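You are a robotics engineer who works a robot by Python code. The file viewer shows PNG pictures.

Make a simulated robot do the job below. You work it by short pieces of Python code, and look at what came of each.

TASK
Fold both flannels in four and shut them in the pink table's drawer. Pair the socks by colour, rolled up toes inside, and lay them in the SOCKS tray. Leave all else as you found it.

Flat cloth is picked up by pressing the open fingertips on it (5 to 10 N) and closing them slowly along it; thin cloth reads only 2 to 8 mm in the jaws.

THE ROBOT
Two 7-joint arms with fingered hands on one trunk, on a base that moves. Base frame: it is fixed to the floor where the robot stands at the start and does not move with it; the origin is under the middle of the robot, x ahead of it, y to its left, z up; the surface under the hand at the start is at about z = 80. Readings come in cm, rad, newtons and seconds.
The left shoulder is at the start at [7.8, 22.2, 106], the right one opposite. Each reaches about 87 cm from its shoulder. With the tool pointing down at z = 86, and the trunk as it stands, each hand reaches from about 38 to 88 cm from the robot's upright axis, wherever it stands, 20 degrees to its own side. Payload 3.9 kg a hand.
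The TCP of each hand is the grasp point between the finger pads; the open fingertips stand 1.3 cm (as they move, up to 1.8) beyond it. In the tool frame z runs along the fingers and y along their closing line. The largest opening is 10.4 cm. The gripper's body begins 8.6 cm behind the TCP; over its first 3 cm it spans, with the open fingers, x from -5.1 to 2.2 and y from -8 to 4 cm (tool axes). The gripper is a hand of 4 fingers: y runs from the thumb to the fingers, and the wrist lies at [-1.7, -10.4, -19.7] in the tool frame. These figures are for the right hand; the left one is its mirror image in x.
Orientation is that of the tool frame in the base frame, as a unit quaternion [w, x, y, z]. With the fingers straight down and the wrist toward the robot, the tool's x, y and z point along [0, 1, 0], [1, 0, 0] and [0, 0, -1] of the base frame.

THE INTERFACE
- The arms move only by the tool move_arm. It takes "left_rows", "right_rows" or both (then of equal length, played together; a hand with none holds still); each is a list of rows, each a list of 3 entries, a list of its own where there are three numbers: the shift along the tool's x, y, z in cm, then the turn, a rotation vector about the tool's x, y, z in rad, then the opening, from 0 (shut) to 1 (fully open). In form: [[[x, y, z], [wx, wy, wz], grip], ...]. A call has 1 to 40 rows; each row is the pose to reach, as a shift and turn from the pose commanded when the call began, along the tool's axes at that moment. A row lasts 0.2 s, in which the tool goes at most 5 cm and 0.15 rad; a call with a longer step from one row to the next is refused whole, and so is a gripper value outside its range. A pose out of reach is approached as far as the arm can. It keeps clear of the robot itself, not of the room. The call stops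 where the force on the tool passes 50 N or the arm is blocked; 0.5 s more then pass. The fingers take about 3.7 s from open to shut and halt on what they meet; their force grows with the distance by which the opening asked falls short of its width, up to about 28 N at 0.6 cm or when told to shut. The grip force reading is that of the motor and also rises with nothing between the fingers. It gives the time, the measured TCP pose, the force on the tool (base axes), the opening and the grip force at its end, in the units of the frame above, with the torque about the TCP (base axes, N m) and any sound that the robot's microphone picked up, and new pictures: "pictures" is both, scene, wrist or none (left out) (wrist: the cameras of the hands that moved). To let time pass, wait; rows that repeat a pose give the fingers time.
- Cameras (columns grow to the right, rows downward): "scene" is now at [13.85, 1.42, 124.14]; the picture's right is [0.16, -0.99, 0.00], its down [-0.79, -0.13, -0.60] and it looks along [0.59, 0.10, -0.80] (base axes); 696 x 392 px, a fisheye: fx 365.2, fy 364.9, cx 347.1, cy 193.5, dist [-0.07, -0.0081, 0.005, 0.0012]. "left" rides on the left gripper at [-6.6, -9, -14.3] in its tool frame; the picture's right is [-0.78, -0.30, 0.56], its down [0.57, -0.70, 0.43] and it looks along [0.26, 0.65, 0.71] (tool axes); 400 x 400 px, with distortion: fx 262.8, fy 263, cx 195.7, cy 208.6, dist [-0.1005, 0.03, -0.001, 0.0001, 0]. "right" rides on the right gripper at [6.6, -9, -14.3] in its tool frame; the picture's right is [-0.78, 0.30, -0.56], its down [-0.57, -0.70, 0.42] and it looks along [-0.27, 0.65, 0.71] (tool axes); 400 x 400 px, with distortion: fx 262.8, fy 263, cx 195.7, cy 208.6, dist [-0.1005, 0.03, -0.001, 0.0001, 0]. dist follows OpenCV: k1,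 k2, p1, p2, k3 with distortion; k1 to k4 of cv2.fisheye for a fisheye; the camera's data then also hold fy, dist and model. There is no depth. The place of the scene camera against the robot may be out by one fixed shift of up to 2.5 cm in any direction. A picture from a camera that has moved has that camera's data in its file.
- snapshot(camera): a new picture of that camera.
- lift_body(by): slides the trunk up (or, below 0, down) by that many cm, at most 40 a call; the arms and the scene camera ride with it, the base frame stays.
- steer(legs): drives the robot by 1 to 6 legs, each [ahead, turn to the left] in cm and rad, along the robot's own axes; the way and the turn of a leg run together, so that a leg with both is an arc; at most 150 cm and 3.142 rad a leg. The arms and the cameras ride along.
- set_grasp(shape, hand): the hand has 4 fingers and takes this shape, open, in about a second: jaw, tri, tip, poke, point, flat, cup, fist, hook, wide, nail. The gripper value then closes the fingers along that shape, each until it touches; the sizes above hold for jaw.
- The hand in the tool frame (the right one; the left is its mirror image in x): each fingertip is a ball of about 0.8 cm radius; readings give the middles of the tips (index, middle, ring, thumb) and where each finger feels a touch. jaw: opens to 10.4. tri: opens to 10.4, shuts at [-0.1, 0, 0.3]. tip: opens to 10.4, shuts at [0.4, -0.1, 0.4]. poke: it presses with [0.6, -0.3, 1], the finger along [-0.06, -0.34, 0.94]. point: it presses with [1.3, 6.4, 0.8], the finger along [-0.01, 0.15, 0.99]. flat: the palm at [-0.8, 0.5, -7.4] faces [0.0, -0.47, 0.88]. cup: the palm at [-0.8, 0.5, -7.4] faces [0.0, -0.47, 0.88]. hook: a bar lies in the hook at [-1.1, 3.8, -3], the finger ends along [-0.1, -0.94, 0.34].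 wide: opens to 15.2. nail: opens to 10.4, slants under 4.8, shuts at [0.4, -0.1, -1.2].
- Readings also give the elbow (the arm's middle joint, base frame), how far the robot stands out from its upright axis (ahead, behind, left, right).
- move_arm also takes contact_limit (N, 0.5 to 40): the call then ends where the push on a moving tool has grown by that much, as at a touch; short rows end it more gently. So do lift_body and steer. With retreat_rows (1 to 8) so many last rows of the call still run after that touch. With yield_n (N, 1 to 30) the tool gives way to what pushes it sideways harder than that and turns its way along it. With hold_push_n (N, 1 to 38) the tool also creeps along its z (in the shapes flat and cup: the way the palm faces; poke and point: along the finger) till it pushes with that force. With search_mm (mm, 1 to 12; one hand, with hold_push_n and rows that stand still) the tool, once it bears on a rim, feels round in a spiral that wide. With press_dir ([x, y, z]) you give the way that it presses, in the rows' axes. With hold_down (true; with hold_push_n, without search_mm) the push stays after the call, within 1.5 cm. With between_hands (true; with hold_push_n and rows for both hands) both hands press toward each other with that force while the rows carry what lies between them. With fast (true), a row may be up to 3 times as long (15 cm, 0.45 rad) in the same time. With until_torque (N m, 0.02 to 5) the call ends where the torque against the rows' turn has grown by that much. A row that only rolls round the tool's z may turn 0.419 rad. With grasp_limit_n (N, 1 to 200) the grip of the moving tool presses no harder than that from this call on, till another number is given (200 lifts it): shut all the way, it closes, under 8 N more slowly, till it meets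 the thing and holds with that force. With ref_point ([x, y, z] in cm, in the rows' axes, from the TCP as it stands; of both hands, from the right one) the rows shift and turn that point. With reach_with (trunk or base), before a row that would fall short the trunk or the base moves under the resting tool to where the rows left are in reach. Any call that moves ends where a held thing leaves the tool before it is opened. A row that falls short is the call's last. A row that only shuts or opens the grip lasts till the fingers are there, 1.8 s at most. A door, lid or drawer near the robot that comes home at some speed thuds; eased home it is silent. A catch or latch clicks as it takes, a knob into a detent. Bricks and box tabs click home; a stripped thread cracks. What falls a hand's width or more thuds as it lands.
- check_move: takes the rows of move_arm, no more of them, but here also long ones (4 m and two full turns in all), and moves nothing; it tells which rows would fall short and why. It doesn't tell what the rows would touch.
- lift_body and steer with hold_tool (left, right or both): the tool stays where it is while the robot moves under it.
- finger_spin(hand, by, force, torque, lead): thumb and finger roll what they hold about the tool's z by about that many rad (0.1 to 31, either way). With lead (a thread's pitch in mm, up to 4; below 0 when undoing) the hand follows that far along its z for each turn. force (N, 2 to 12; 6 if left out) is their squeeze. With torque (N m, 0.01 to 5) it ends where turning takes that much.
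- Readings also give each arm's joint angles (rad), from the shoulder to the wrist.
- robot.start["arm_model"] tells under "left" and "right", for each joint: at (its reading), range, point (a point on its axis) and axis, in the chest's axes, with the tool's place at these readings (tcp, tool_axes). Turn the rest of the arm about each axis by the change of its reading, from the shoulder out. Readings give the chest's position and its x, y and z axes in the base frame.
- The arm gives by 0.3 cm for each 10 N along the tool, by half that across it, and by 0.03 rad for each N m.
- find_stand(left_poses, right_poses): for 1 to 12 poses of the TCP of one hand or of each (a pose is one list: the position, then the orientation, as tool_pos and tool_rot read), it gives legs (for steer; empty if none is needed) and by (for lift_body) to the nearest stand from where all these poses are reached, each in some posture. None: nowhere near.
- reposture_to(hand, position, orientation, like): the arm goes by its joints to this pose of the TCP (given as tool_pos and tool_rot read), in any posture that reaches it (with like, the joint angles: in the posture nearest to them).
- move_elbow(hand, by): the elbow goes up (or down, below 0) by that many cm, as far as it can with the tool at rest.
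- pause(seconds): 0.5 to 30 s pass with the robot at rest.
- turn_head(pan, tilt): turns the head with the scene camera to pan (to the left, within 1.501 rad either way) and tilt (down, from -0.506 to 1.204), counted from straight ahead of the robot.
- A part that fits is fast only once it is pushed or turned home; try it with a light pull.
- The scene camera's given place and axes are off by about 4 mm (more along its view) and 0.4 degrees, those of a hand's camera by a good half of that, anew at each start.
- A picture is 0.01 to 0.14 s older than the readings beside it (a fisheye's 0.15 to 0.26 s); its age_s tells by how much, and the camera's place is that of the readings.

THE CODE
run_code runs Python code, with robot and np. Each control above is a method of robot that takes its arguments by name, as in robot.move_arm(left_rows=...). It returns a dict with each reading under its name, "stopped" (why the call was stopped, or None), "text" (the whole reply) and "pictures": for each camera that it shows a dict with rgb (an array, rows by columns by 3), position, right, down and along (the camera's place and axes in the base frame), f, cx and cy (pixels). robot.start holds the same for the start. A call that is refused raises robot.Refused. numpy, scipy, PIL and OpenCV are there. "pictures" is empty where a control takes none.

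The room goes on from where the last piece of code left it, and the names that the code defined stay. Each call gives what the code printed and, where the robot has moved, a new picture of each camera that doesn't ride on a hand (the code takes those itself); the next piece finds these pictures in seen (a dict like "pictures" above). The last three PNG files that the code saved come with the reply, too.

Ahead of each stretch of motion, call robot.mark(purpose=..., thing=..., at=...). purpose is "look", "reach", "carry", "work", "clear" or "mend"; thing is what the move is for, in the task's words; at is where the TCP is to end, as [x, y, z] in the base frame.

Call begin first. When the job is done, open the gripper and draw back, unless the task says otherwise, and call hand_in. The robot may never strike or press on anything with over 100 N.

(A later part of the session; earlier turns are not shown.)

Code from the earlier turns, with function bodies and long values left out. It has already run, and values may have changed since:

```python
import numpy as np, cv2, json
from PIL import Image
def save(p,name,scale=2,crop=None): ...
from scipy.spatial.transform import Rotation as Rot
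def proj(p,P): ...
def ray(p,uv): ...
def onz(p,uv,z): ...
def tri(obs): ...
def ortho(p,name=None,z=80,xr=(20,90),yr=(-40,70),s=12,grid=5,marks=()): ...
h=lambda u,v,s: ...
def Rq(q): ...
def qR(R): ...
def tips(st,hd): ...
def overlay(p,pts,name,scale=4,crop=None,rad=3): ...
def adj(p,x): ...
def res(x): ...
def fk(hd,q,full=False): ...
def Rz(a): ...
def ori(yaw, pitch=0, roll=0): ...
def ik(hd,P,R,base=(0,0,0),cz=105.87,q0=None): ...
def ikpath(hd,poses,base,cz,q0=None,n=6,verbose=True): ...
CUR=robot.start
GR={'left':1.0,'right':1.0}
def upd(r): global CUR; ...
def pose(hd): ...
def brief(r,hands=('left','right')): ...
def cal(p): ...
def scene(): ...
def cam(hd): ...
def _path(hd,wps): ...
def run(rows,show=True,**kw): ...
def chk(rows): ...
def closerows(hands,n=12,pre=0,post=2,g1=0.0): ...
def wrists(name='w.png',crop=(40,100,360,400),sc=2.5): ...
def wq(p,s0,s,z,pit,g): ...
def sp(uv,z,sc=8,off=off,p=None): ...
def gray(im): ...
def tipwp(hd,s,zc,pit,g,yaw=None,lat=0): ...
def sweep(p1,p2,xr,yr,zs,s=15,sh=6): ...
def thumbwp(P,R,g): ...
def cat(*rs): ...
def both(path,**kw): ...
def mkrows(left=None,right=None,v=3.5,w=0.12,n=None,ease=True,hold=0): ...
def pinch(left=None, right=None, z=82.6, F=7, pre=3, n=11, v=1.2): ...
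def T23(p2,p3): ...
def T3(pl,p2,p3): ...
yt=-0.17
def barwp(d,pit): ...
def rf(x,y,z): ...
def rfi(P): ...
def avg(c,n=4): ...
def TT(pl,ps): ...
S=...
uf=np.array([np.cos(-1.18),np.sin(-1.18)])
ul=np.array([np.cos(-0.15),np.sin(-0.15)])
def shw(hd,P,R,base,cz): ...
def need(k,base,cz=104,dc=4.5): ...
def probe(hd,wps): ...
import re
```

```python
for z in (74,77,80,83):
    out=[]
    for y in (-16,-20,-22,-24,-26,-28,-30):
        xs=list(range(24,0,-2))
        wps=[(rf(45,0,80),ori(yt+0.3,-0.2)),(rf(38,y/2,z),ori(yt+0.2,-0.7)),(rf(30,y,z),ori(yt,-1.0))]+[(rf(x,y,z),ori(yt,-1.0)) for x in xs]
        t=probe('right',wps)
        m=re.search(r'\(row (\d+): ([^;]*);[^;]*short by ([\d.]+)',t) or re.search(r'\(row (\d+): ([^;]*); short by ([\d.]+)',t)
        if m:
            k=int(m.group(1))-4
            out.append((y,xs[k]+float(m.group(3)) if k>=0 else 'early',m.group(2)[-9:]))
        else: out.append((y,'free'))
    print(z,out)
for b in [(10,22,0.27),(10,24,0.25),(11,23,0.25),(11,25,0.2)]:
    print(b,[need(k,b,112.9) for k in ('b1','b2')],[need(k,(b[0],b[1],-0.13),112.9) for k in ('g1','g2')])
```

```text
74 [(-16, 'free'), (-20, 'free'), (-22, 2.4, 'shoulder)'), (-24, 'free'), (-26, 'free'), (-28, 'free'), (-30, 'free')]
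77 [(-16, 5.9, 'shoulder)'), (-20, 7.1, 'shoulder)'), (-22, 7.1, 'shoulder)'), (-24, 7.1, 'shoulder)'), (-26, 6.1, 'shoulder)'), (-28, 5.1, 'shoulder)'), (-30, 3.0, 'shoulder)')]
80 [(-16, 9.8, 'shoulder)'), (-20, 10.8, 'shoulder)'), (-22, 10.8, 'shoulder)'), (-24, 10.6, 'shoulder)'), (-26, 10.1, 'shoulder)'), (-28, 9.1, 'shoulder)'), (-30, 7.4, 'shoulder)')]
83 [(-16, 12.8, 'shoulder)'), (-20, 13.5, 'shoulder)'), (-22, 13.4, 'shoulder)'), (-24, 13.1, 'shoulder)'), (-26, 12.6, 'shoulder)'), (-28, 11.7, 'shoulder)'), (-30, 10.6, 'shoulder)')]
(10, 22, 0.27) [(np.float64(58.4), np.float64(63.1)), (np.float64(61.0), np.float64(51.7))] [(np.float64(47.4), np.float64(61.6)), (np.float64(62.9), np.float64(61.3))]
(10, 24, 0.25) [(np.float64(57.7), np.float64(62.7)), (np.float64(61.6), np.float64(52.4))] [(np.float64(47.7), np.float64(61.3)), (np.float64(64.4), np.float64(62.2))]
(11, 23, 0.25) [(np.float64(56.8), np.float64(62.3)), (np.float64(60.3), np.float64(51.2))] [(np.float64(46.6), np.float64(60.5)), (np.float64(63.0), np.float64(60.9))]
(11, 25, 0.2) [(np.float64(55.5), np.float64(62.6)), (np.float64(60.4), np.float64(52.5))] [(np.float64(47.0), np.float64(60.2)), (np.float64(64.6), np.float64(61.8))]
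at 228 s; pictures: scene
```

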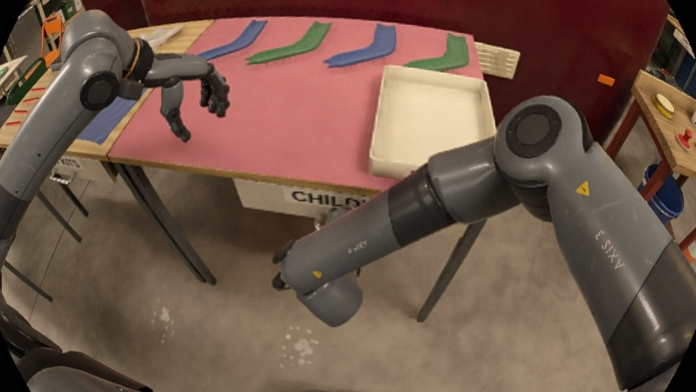

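```python
pR,RR=pose('right')
wp=[(pR-4*RR[:,2],RR,0.22),(rf(45,2,81),ori(yt,0.35),0.3),(rf(46.5,-13,95),ori(yt,0.2),0.4),(rf(45,-37,100),ori(yt,0.0),0.43)]
rows=mkrows(right=wp,v=3.8)
t=chk(rows)
print([np.round(np.linalg.norm(q[0]),1) for q in rows['right_rows'][:6]])
if 'every row' in t:
    robot.mark(purpose='clear',thing='drawer',at=[round(float(x),1) for x in wp[-1][0]])
    r=run(rows)
    print(r['text'][-300:])
```

```text
20 rows: every row is in reach
right fingertips at the last pose, as now bent (base frame): [[14.0, -39.1, 99.7], [13.8, -40.9, 99.7], [13.4, -42.9, 100.1], [10.4, -39.3, 99.9]]
[np.float64(0.8), np.float64(2.9), np.float64(6.0), np.float64(9.3), np.float64(12.7), np.float64(15.8)]
t 232.9 stopped: None base [-26.31, 4.63, -0.167] chest z 112.93
  right [12.13, -39.53, 100.0] yaw -0.17 z [-0.  0. -1.] F [0.2, -0.2, -0.3] gap 4.29 gf 0.1 q [2.122, 2.253, -2.079, 2.121, -1.607, 0.991, -2.855]
   right joints allow a turn about the tool's z of [5.934, 0.0]
l's z of: [5.934, 0.0]
trunk travel left (down, up): [-58.2, 35.8]
robot x, y, heading: [-26.31, 4.63, -0.167]
stands out: [56.0, 24.0, 58.0, 56.0]
chest position: [-26.39, 4.43, 112.93]
chest axes: [[0.9863, -0.1647, -0.0001], [0.1647, 0.9863, 0.0], [0.0001, 0.0, 1.0]]
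head pan, tilt: [0.161, 0.93]
at 233 s; pictures: scene
```

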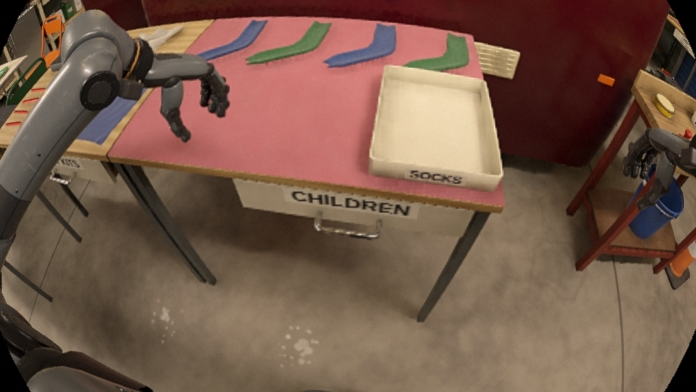

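```python
pREF=avg('scene',4)
print(onz(pREF,np.array([348,234.]),69.3).round(1))
from scipy.optimize import least_squares
def drive(b,legs):
    x,y,th=b
    for L,a in legs:
        if abs(a)<1e-6: x+=L*np.cos(th); y+=L*np.sin(th)
        else: x+=L/a*(np.sin(th+a)-np.sin(th)); y-=L/a*(np.cos(th+a)-np.cos(th))
        th+=a
    return np.array([x,y,th])
b0=np.array(CUR['robot x, y, heading']); bt=np.array([11,23,0.25])
for L1 in (0,6,10):
    s=least_squares(lambda v:(drive(b0,[(L1,v[0]),(v[1],bt[2]-b0[2]-v[0])])-bt)[:2],[0.7,35]); print(L1,s.x,bt[2]-b0[2]-s.x[0])
def pp(k,dc=4.5,dt=3.8): return np.array(S[k]['toe'])+dt*uf, np.array(S[k]['cuff'])-dc*ul
qL=CUR['left_joint angles'];qR=CUR['right_joint angles']
t1,c1=pp('b1');t2,c2=pp('b2')
oL=ikpath('left',[([*t1,86],ori(-1.18)),([*t1,81.5],ori(-1.18)),([*t1,92],ori(-1.18)),([*t2,92],ori(-1.18)),([*t2,82.5],ori(-1.18)),([*t2,92],ori(-1.18))],bt,112.9,qL)
oR=ikpath('right',[([*c1,86],ori(0)),([*c1,81.5],ori(0)),([*c1,92],ori(0)),([*c2,92],ori(0)),([*c2,82.5],ori(0)),([*c2,92],ori(0))],bt,112.9,qR)
t1,c1=pp('g2');t2,c2=pp('g1'); b2=(11,23,-0.15)
ikpath('left',[([*t1,86],ori(-1.05)),([*t1,81.5],ori(-1.05)),([*t1,92],ori(-1.05)),([*t2,92],ori(-1.05)),([*t2,82.5],ori(-1.05))],b2,112.9,oL[-1][0])
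ikpath('right',[([*c1,86],ori(-0.2)),([*c1,81.5],ori(-0.2)),([*c1,92],ori(-0.2)),([*c2,92],ori(-0.2)),([*c2,82.5],ori(-0.2))],b2,112.9,oR[-1][0]);
```

```text
[24.   2.9 69.3]
0 [ 0.83203599 41.887163  ] -0.4150359888098958
6 [ 0.88982079 36.22803399] -0.4728207906080404
10 [ 0.92808491 32.4552391 ] -0.5110849065750623
   left [71.9 45.  86. ] [ 0.99  0.62 -0.74  1.35  1.51 -1.28 -0.74] 0.02 0.0 0.73
   left [71.9 45.  81.5] [ 0.95  0.58 -0.77  1.29  1.48 -1.22 -0.8 ] 0.01 0.0 0.79
   left [71.9 45.  92. ] [ 1.06  0.65 -0.69  1.39  1.55 -1.36 -0.67] 0.03 0.0 0.65
   left [66.4  4.3 92. ] [ 1.36 -0.08 -1.02  1.17  1.19 -1.1  -0.04] 0.02 0.0 0.32
   left [66.4  4.3 82.5] [ 1.24 -0.13 -1.14  1.06  1.14 -0.95 -0.11] 0.0 0.0 0.27
   left [66.4  4.3 92. ] [ 1.36 -0.08 -1.02  1.17  1.19 -1.1  -0.04] 0.02 0.0 0.32
   right [89.6 31.7 86. ] [ 1.62  0.47 -1.96  0.61 -1.43  0.79 -2.3 ] 0.03 0.0 0.57
   right [89.6 31.7 81.5] [ 1.54  0.4  -1.96  0.51 -1.43  0.74 -2.31] 0.01 0.0 0.48
   right [89.6 31.7 92. ] [ 1.72  0.53 -1.93  0.67 -1.41  0.87 -2.33] 0.03 0.0 0.63
   right [83.4 -8.  92. ] [ 1.68  1.6  -2.04  1.35 -1.31  0.6  -2.86] 0.01 0.0 0.14
   right [83.4 -8.  82.5] [ 1.49  1.47 -2.08  1.27 -1.27  0.38 -2.84] 0.0 0.0 0.16
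   right [83.4 -8.  92. ] [ 1.68  1.6  -2.04  1.35 -1.31  0.6  -2.86] 0.03 0.0 0.14
   left [ 63.7 -14.5  86. ] [ 1.32 -0.12 -1.13  0.95  0.89 -0.97  0.44] 0.0 0.0 0.28
   left [ 63.7 -14.5  81.5] [ 1.27 -0.17 -1.18  0.86  0.87 -0.88  0.42] 0.01 0.0 0.24
   left [ 63.7 -14.5  92. ] [ 1.4  -0.08 -1.06  1.02  0.93 -1.08  0.44] 0.0 0.0 0.32
   left [69.7 25.5 92. ] [ 0.77  0.99 -0.67  1.99  1.25 -1.17  0.08] 0.01 0.0 0.52
   left [69.7 25.5 82.5] [ 0.65  0.93 -0.77  1.91  1.1  -1.01  0.02] 0.0 0.0 0.6
   right [ 79.2 -29.3  86. ] [ 1.26  1.14 -1.5   0.88 -1.47  0.65 -2.97] 1.46 0.103 0.03
   right [ 79.2 -29.3  81.5] [ 1.2   1.09 -1.5   0.83 -1.48  0.58 -2.97] 1.6 0.108 0.03
   right [ 79.2 -29.3  92. ] [ 1.34  1.2  -1.46  0.92 -1.48  0.75 -2.97] 1.42 0.102 0.03
   right [84.9 10.9 92. ] [ 1.58  0.48 -1.43  0.79 -1.87  1.01 -2.34] 0.02 0.0 0.66
   right [84.9 10.9 82.5] [ 1.46  0.37 -1.48  0.67 -1.93  0.87 -2.31] 0.0 0.0 0.64
at 233 s; pictures: none, as the robot has not moved
```

```python
robot.mark(purpose='reach',thing='blue sock',at=[50.0,62.0,98.0])
r=upd(robot.steer(legs=[[10,0.928],[32.4,-0.511]]))
brief(r); print(r['text'][:200])
p=avg('scene',4); pS1=p
ortho(p,'o.png',z=81.2,xr=(50,105),yr=(-40,62),s=12)
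a,b=wrists('w.png',crop=(0,0,400,400),sc=2)
```

```text
t 238.0 stopped: None base [12.3, 22.79, 0.231] chest z 112.91
  left [52.81, 61.03, 97.88] yaw -0.21 z [ 0. -0. -1.] F [-0.2, -0.1, 0.2] gap 4.59 gf 0.0 q [0.042, 1.285, 0.147, 2.372, 1.286, -1.292, 0.342]
  right [64.68, -2.86, 100.09] yaw 0.22 z [-0.  0. -1.] F [-0.1, 0.0, -0.3] gap 4.29 gf 0.0 q [2.117, 2.246, -2.073, 2.117, -1.604, 0.993, -2.854]
t: 238.0
left_tool_pos: [52.81, 61.03, 97.88]
left_tool_rot: [0.001, 0.777, 0.629, 0.0]
left_contact_force: [-0.2, -0.1, 0.2]
left_ft_torque: [0.02, -0.02, 0.02]
left_finger_gap: 4.59
left_grasp_force
at 238 s; pictures: scene, o.png, w.png
```

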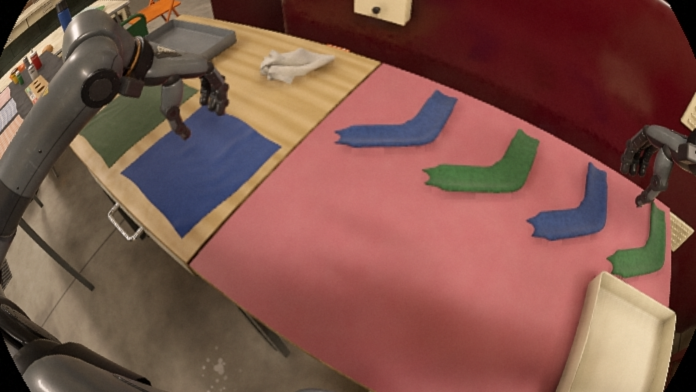

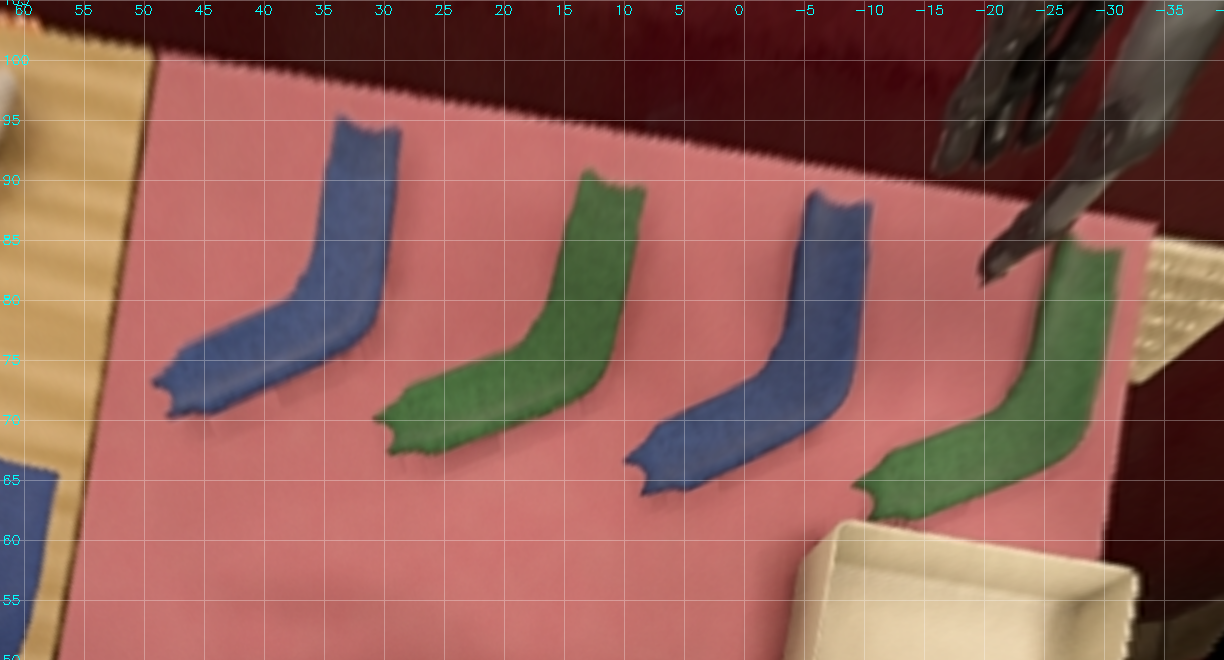

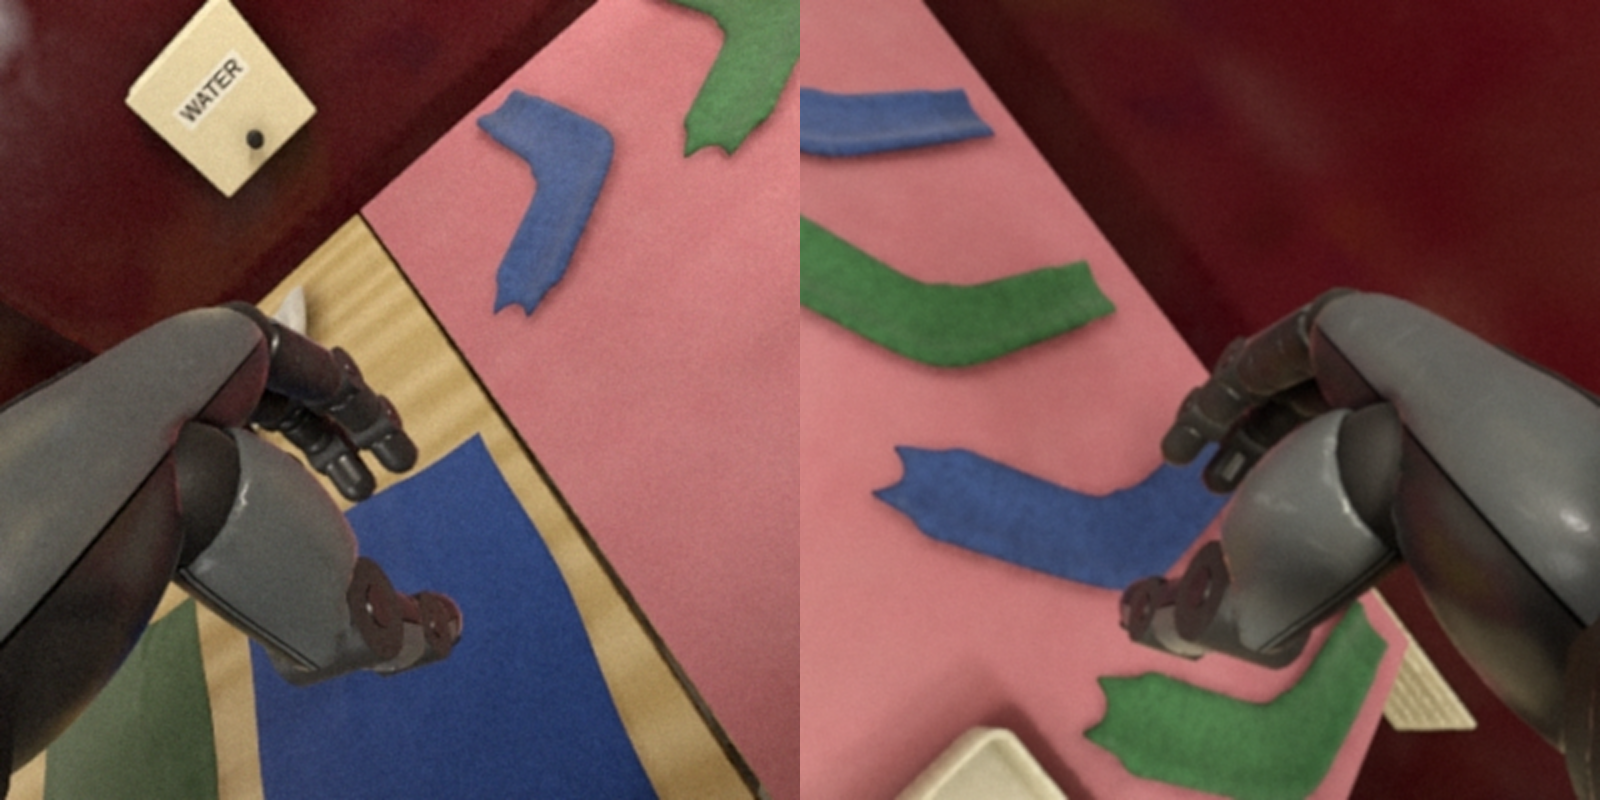

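```python
a=avg('left',6); b=avg('right',6); p=avg('scene',6); pS1=p; aS1=a; bS1=b
i1=ortho(p,None,z=81.2,xr=(58,100),yr=(-35,55),s=16)
i2=ortho(b,None,z=80.7,xr=(58,100),yr=(-35,55),s=16)
i3=ortho(a,None,z=80.7,xr=(58,100),yr=(-35,55),s=16)
Image.fromarray(i1).save('o1.png');Image.fromarray(i2).save('o2.png');Image.fromarray(i3).save('o3.png')
```

```text
at 238 s; pictures: o1.png, o2.png, o3.png
```

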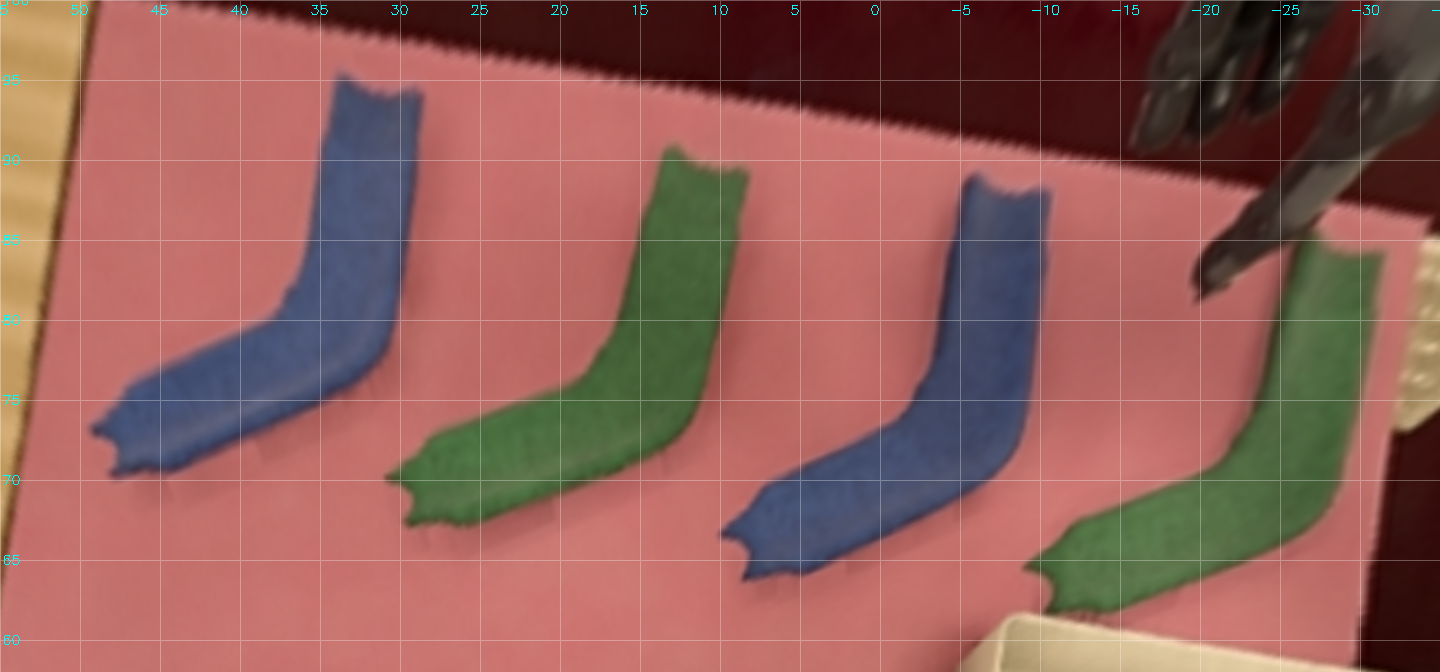

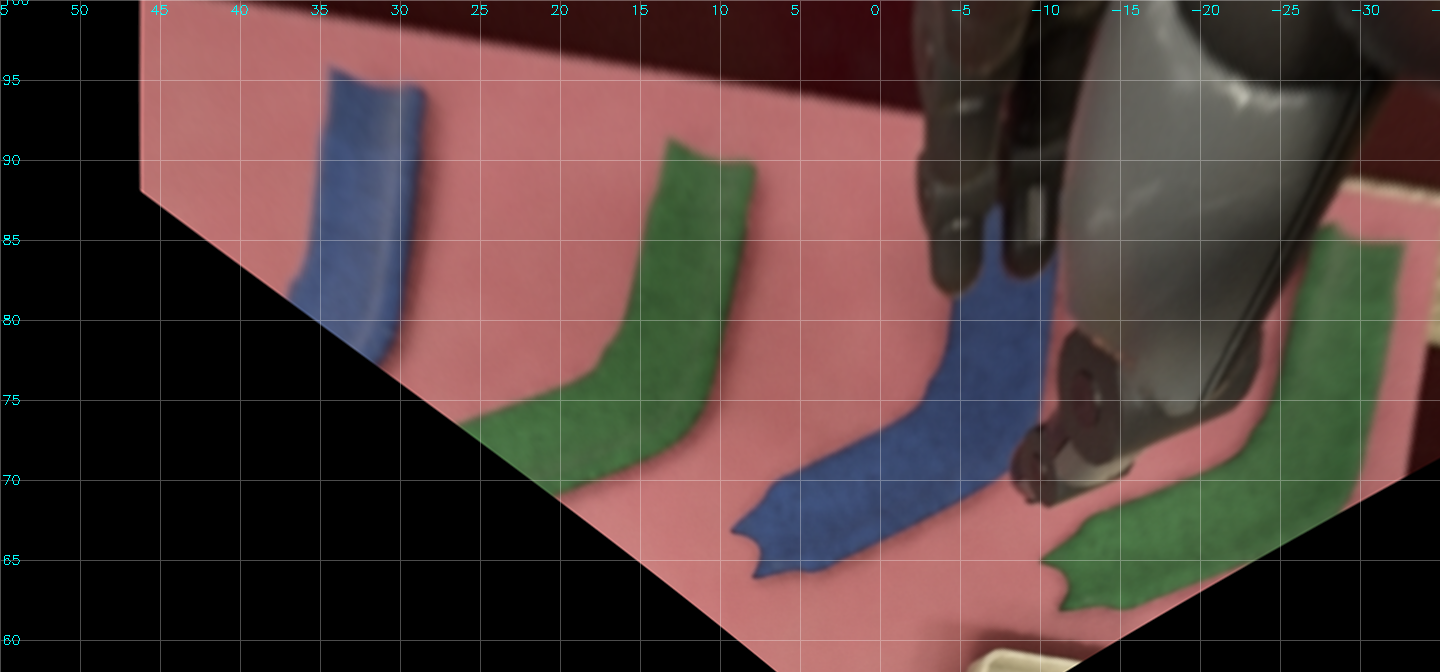

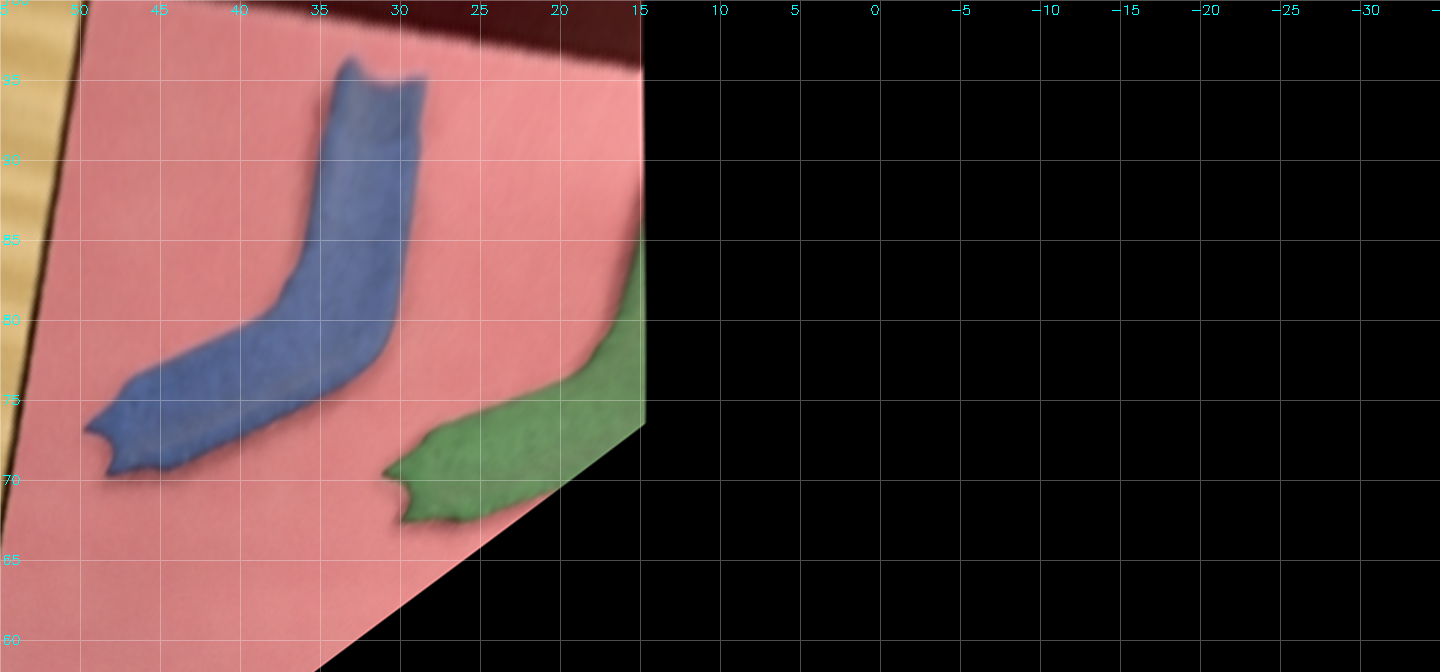

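```python
bs=np.array(CUR['robot x, y, heading'])
def dv(a): return np.array([np.cos(a),np.sin(a)])
yF,yL=-1.138,-0.135
tL=np.array([71.75,48.95])+5.2*dv(yF)-0.8*dv(yF+np.pi/2)
tR=np.array([95.15,31.2])-5.0*dv(yL)+0.8*dv(yL+np.pi/2)
print(tL,tR)
wl=[([*(tL+[-3,2.5]),89.5],ori(yF+0.15),0.43),([*tL,83.3],ori(yF),0.43)]
wr=[([*(tR+[-3,-4.5]),89.5],ori(yL+0.05),0.43),([*tR,83.3],ori(yL),0.43)]
rows=mkrows(left=wl,right=wr,v=3.5)
t=chk(rows)
# also the final depth
rows2=mkrows(left=wl+[([*tL,81.0],ori(yF),0.43)],right=wr+[([*tR,81.0],ori(yL),0.43)],v=3.5); t2=chk(rows2)
```

```text
[73.20469967 43.8939295 ] [90.30316559 32.66567262]
18 rows: every row is in reach
left fingertips at the last pose, as now bent (base frame): [[73.6, 40.7, 82.9], [75.5, 41.6, 82.9], [77.4, 42.4, 83.3], [71.8, 46.8, 83.0]]
right fingertips at the last pose, as now bent (base frame): [[93.4, 33.1, 82.9], [93.2, 31.1, 82.9], [92.9, 29.1, 83.2], [87.4, 32.9, 83.0]]
19 rows: every row is in reach
left fingertips at the last pose, as now bent (base frame): [[73.6, 40.7, 80.6], [75.5, 41.6, 80.6], [77.4, 42.4, 81.0], [71.8, 46.8, 80.7]]
right fingertips at the last pose, as now bent (base frame): [[93.4, 33.1, 80.6], [93.2, 31.1, 80.6], [92.9, 29.1, 80.9], [87.4, 32.9, 80.7]]
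at 238 s; pictures: scene
```

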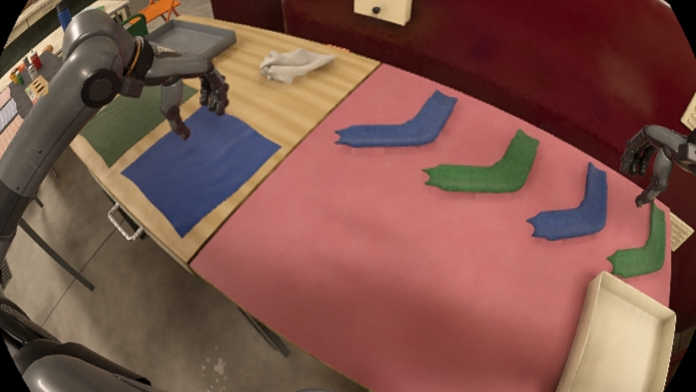

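```python
robot.mark(purpose='reach',thing='blue sock',at=[*map(float,tL.round(1)),83.3])
r=run(rows)
a,b=wrists('w.png',crop=(40,100,360,400),sc=2.5)
i2=ortho(b,None,z=80.9,xr=(80,100),yr=(22,42),s=30,marks=tips(CUR,'right'))
i3=ortho(a,None,z=80.9,xr=(64,84),yr=(34,54),s=30,marks=tips(CUR,'left'))
Image.fromarray(np.hstack([i3,i2])).save('o.png')
```

```text
t 242.1 stopped: None base [12.3, 22.79, 0.231] chest z 112.85
  left [73.22, 43.9, 83.32] yaw -1.14 z [-0. -0. -1.] F [-0.3, 0.0, 0.5] gap 4.53 gf 0.1 q [0.913, 0.595, -0.707, 1.37, 1.421, -1.246, -0.696]
  right [90.35, 32.64, 83.23] yaw -0.13 z [-0.01  0.   -1.  ] F [0.0, -0.1, -0.1] gap 4.29 gf 0.0 q [1.552, 0.295, -1.89, 0.389, -1.51, 0.876, -2.213]
   left joints allow a turn about the tool's z of [0.698, -2.269]
   right joints allow a turn about the tool's z of [0.175, -0.524]
at 242 s; pictures: scene, w.png, o.png
```

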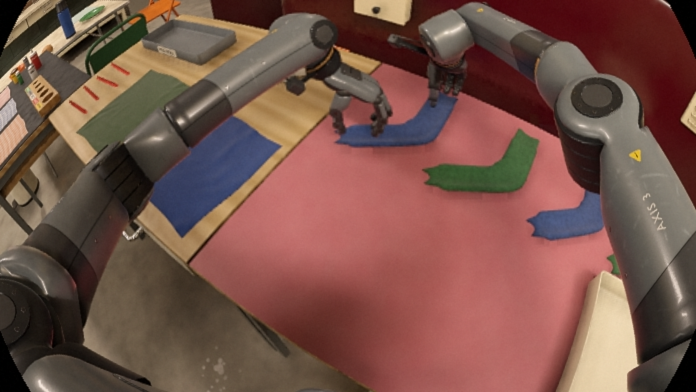

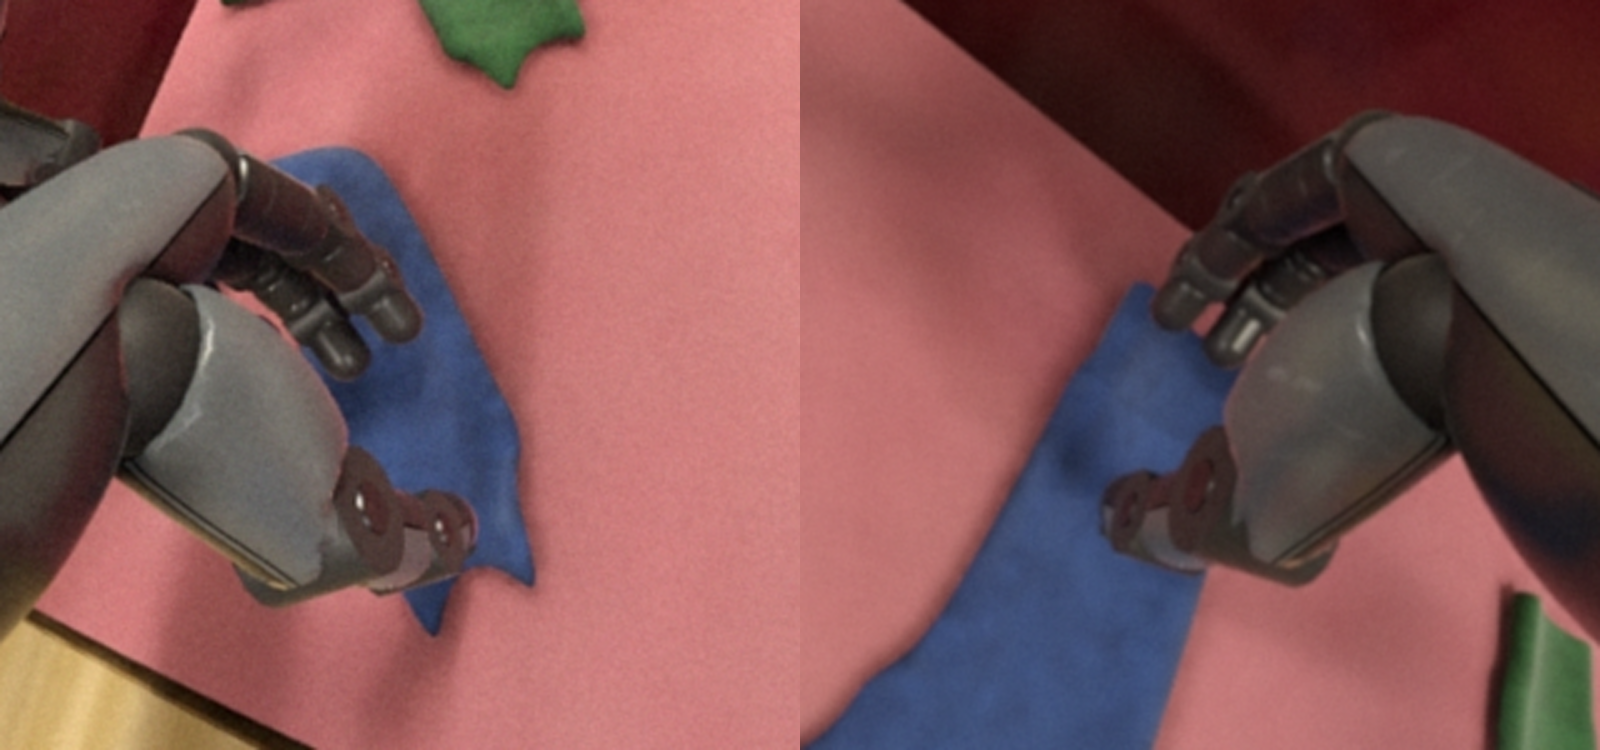

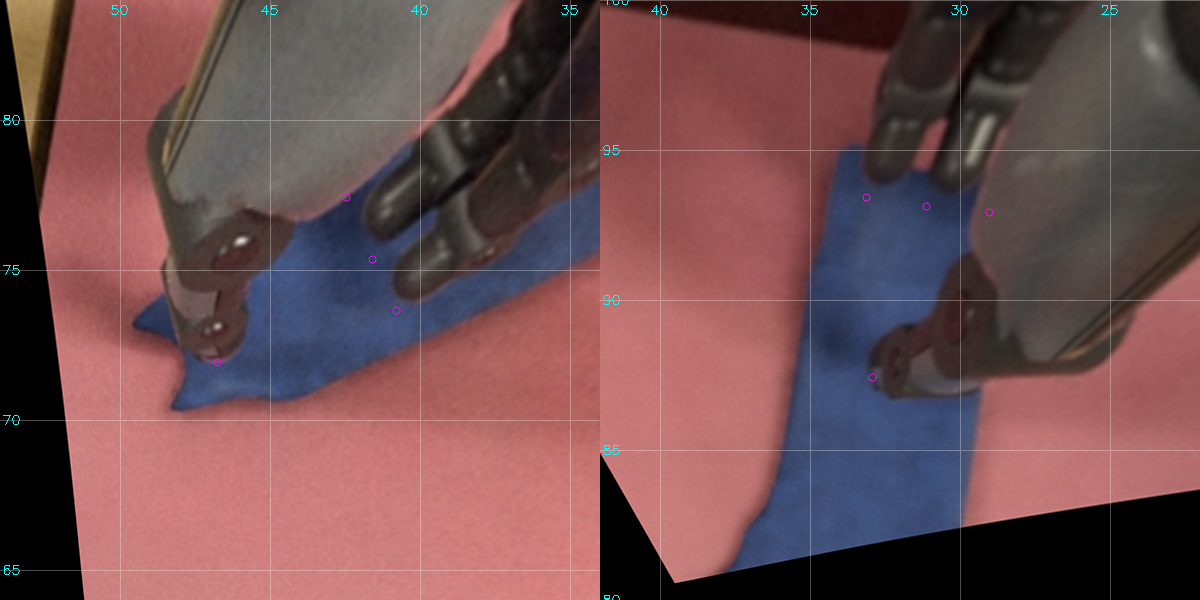

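```python
def closeshift(sh,n=11,pre=6,post=1,g1=0.0):
    o={}
    for hd,s in sh.items():
        g0=GR[hd]
        o[hd+'_rows']=[[[0,0,0],[0,0,0],g0]]*pre+[[[0,round(s*(i+1)/n,3),0],[0,0,0],round(g0+(g1-g0)*(i+1)/n,3)] for i in range(n)]+[[[0,s,0],[0,0,0],g1]]*post
    return o
robot.mark(purpose='reach',thing='blue sock',at=[74.1,41.9,81.6])
r=run(closeshift({'left':2.0,'right':-2.0}),hold_push_n=7)
print(r['left_fingertips'],r['right_fingertips'],r.get('left_touch'),r.get('right_touch'))
a,b=wrists('w.png',crop=(40,100,360,400),sc=2.5)
```

```text
t 246.2 stopped: None base [12.3, 22.79, 0.231] chest z 112.87
  left [74.01, 42.08, 81.3] yaw -1.14 z [ 0. -0. -1.] F [-0.6, 1.3, 8.2] gap 0.63 gf 27.4 q [0.922, 0.531, -0.735, 1.297, 1.391, -1.204, -0.714]
  right [88.43, 32.9, 81.24] yaw -0.13 z [ 0.01  0.   -1.  ] F [0.5, 0.0, 6.4] gap 0.6 gf 27.9 q [1.566, 0.339, -1.941, 0.545, -1.571, 0.841, -2.058]
   left joints allow a turn about the tool's z of [0.698, -2.094]
   right joints allow a turn about the tool's z of [0.349, -0.524]
[[-0.76, 1.0, 0.27], [1.11, 0.81, 0.21], [3.03, 0.73, 0.13], [0.0, -0.25, -0.02]] [[0.72, 0.72, 0.26], [-1.11, 1.09, 0.29], [-2.99, 0.73, 0.01], [-0.13, 0.51, -0.26]] None None
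at 246 s; pictures: scene, w.png
```

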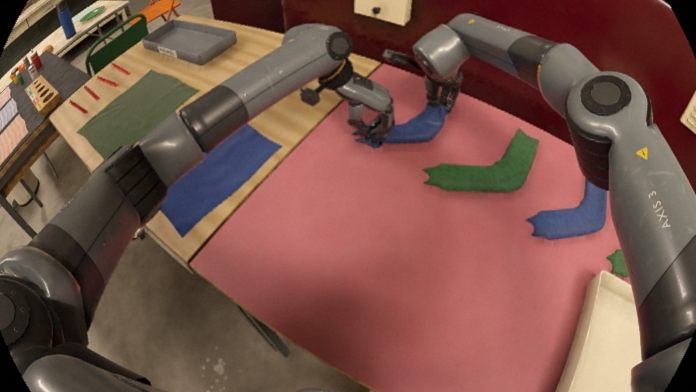

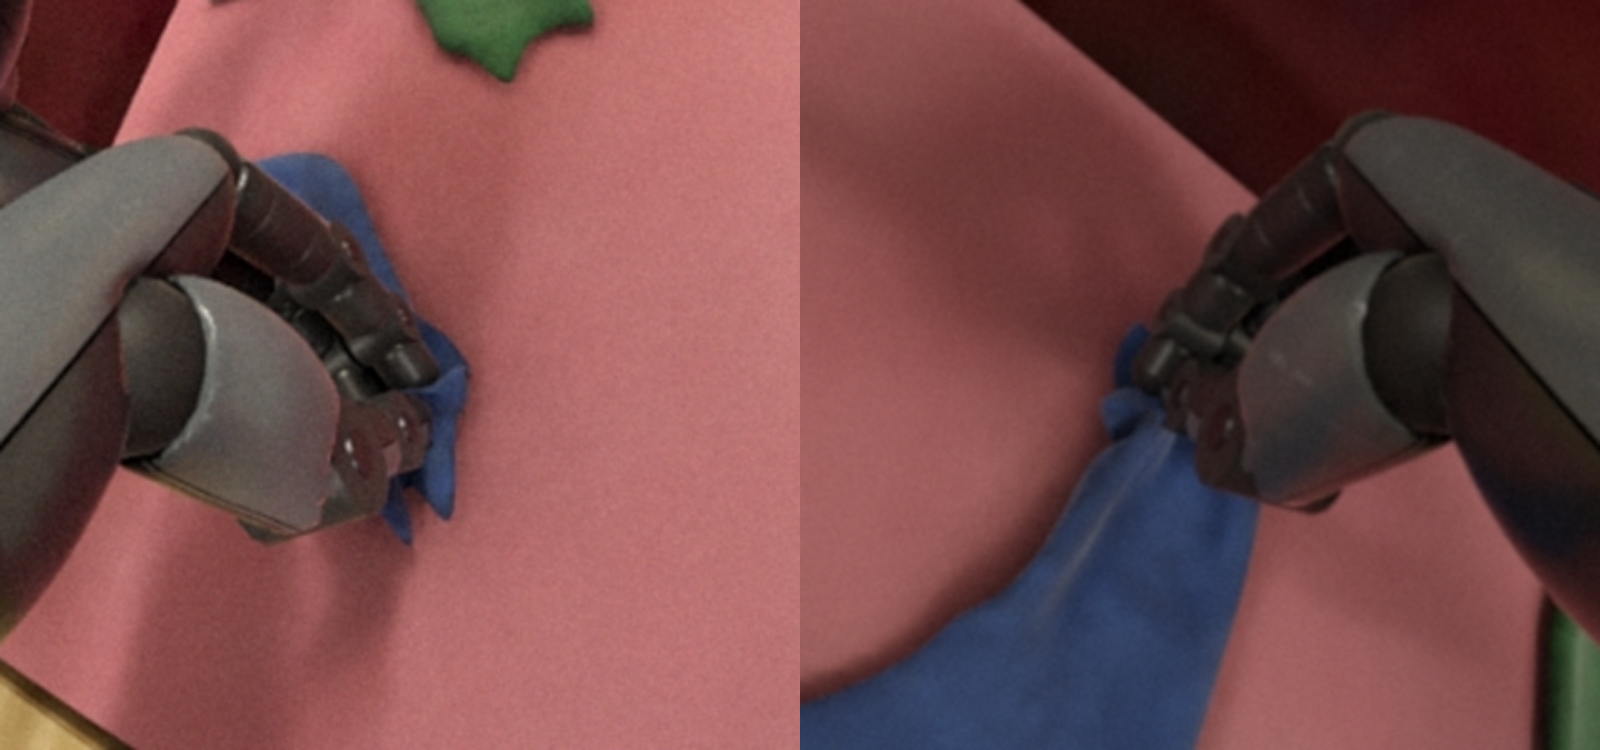

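```python
pL,RL=pose('left');pR,RR=pose('right')
gL,gR=pL.copy(),pR.copy()
TB=np.array([-6.4,-39.9,0])
def both(ds,g=0.0): return dict(left=[(gL+np.array(d),RL,g) for d in ds],right=[(gR+np.array(d),RR,g) for d in ds])
ds=[[-0.5,0,7],[-2,-8,11],TB+[-1,5,11],TB+[-1.5,-2,9.5]]
rows=mkrows(**both(ds),v=3.0)
t=chk(rows)
t2=chk(mkrows(**both(ds+[TB+[-1.5,-2,3],TB]),v=3.5))
if 'every row' in t and 'every row' in t2:
    robot.mark(purpose='carry',thing='blue sock',at=[*map(float,(gL+TB).round(1))])
    r=run(rows)
    a,b=wrists('w.png',crop=(0,0,400,400),sc=2)
    p=avg('scene',3); save(p,'s.png',4,(400,80,696,330))
```

```text
24 rows: every row is in reach
left fingertips at the last pose, as now bent (base frame): [[65.7, -1.1, 89.9], [67.4, -0.2, 90.0], [69.0, 0.8, 90.1], [65.9, 0.4, 90.2]]
right fingertips at the last pose, as now bent (base frame): [[81.3, -8.4, 90.3], [81.5, -10.2, 90.2], [80.8, -12.0, 90.5], [81.0, -9.1, 90.8]]
25 rows: every row is in reach
left fingertips at the last pose, as now bent (base frame): [[67.2, 1.0, 80.4], [68.9, 1.8, 80.5], [70.5, 2.8, 80.6], [67.4, 2.5, 80.7]]
right fingertips at the last pose, as now bent (base frame): [[82.7, -6.4, 80.8], [82.9, -8.2, 80.7], [82.2, -10.1, 81.0], [82.4, -7.2, 81.3]]
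t 251.9 stopped: None base [12.3, 22.79, 0.231] chest z 112.88
  left [66.11, 0.14, 90.21] yaw -1.14 z [-0. -0. -1.] F [-0.2, 0.0, 0.1] gap 0.3 gf 28.1 q [1.457, -0.091, -1.192, 1.147, 1.243, -0.963, 0.133]
  right [80.51, -8.96, 90.41] yaw -0.13 z [ 0.  0. -1.] F [0.0, 0.0, -0.1] gap 0.33 gf 28.1 q [1.761, 1.663, -2.103, 1.52, -1.588, 0.63, -2.501]
   left joints allow a turn about the tool's z of [0.349, -0.873]
   right joints allow a turn about the tool's z of [2.443, -0.175]
at 252 s; pictures: scene, w.png, s.png
```

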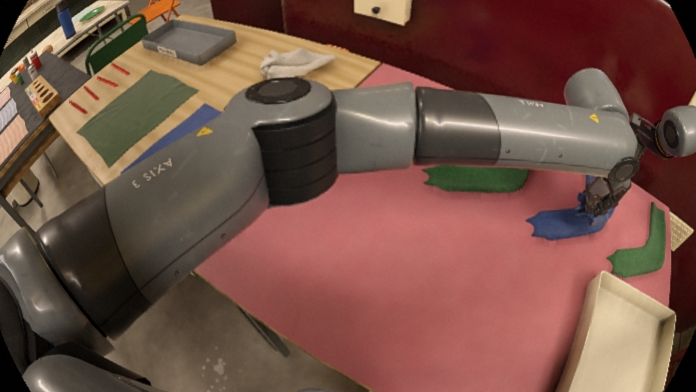

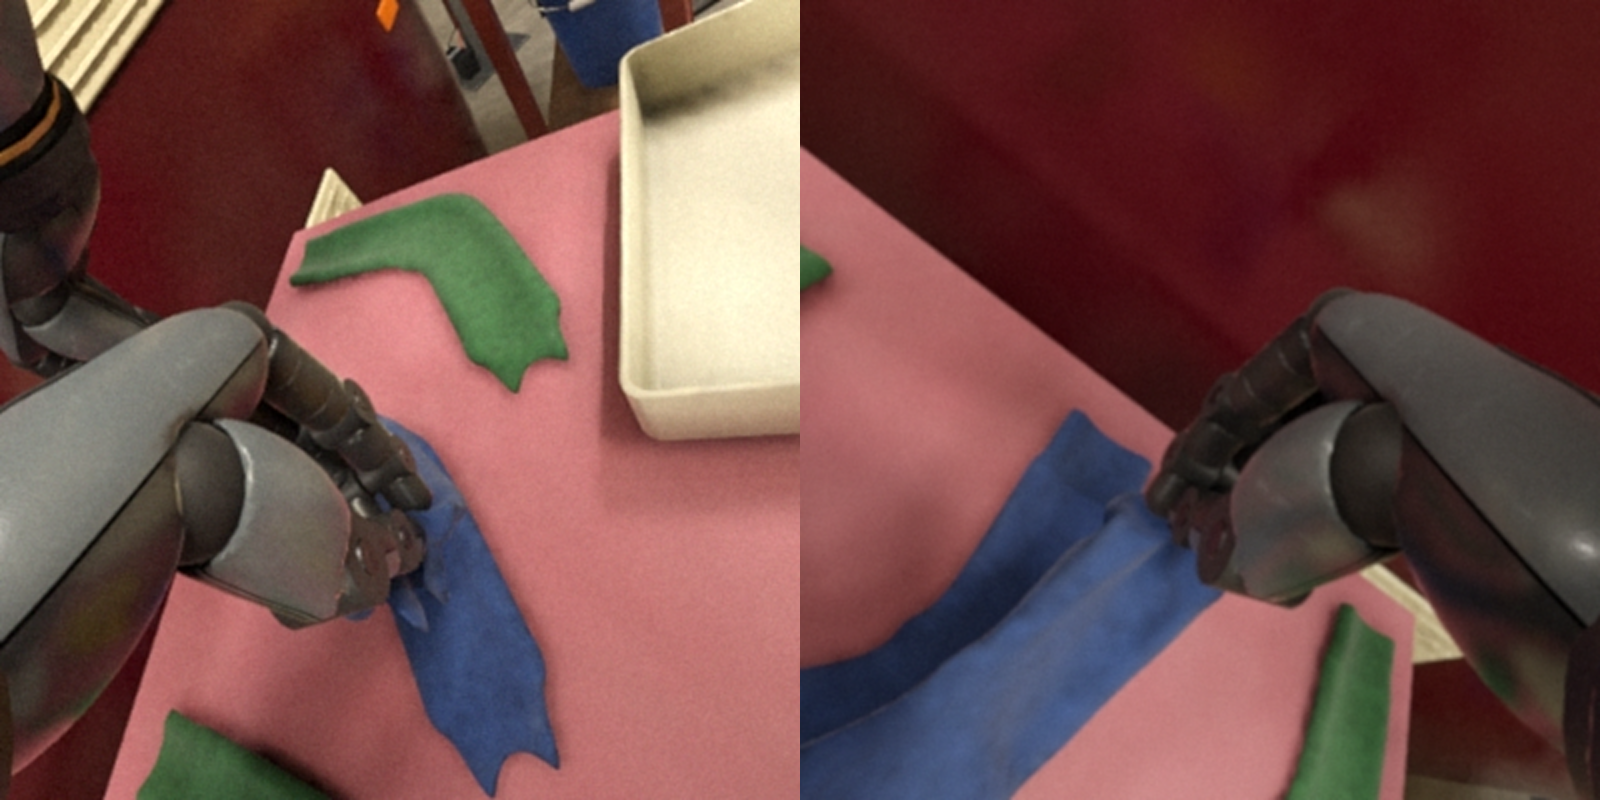

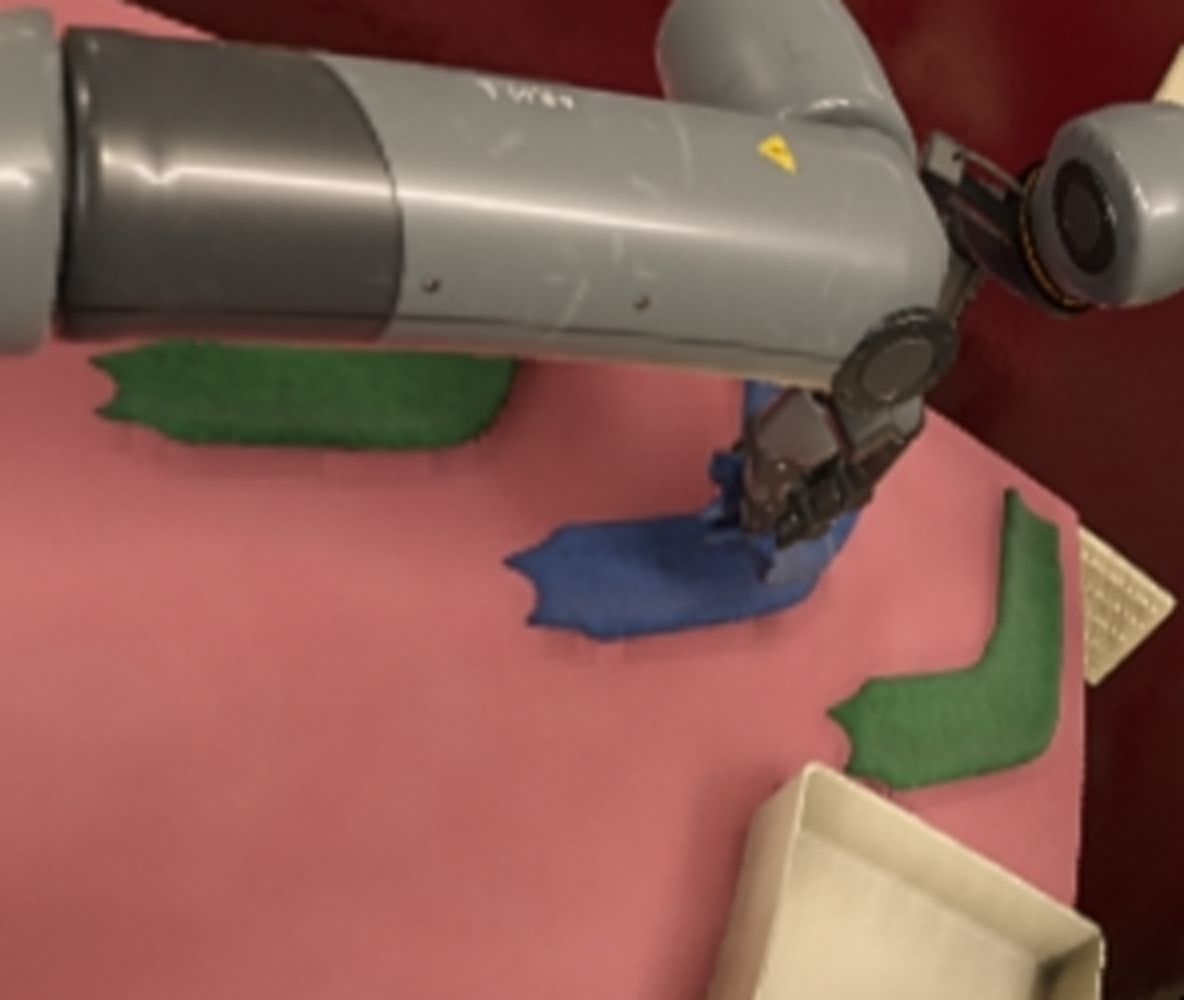

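```python
for z in (84,85,86,87,88,89):
    print(z,onz(p,np.array([400+852/4,80+520/4]),z).round(1),onz(p,np.array([400+815/4,80+575/4]),z).round(1),'|',onz(a,np.array([440/2,460/2]),z).round(1),onz(a,np.array([395/2,420/2]),z).round(1))
# outline of the held sock if it stayed flat at z=89
out=np.array([(70.7,44.3),(73.3,38.7),(76,33),(77.3,31.5),(79,30.6),(85,29.7),(84,35.8),(81.5,37.2),(80.2,38.3),(78.2,42.5)])+[-7.9,-41.9]
P3=np.c_[out,np.full(len(out),89.2)]
Image.fromarray(np.hstack([overlay(a,P3,None,3,(100,150,350,400)),overlay(b,P3,None,3,(0,150,250,400))])).save('w.png')
overlay(p,P3,'s.png',6,(520,150,680,270));
```

```text
84 [74.3 -9.3 84. ] [69.8 -6.4 84. ] | [67.9 -5.1 84. ] [70.8 -8.  84. ]
85 [73.2 -8.5 85. ] [68.9 -5.7 85. ] | [67.3 -4.5 85. ] [70.  -7.3 85. ]
86 [72.2 -7.8 86. ] [68. -5. 86.] | [66.8 -4.  86. ] [69.3 -6.7 86. ]
87 [71.2 -7.  87. ] [67.  -4.3 87. ] | [66.2 -3.5 87. ] [68.6 -6.  87. ]
88 [70.1 -6.2 88. ] [66.1 -3.6 88. ] | [65.6 -3.  88. ] [67.9 -5.4 88. ]
89 [69.1 -5.4 89. ] [65.1 -2.8 89. ] | [65.1 -2.5 89. ] [67.2 -4.7 89. ]
at 252 s; pictures: w.png, s.png
```

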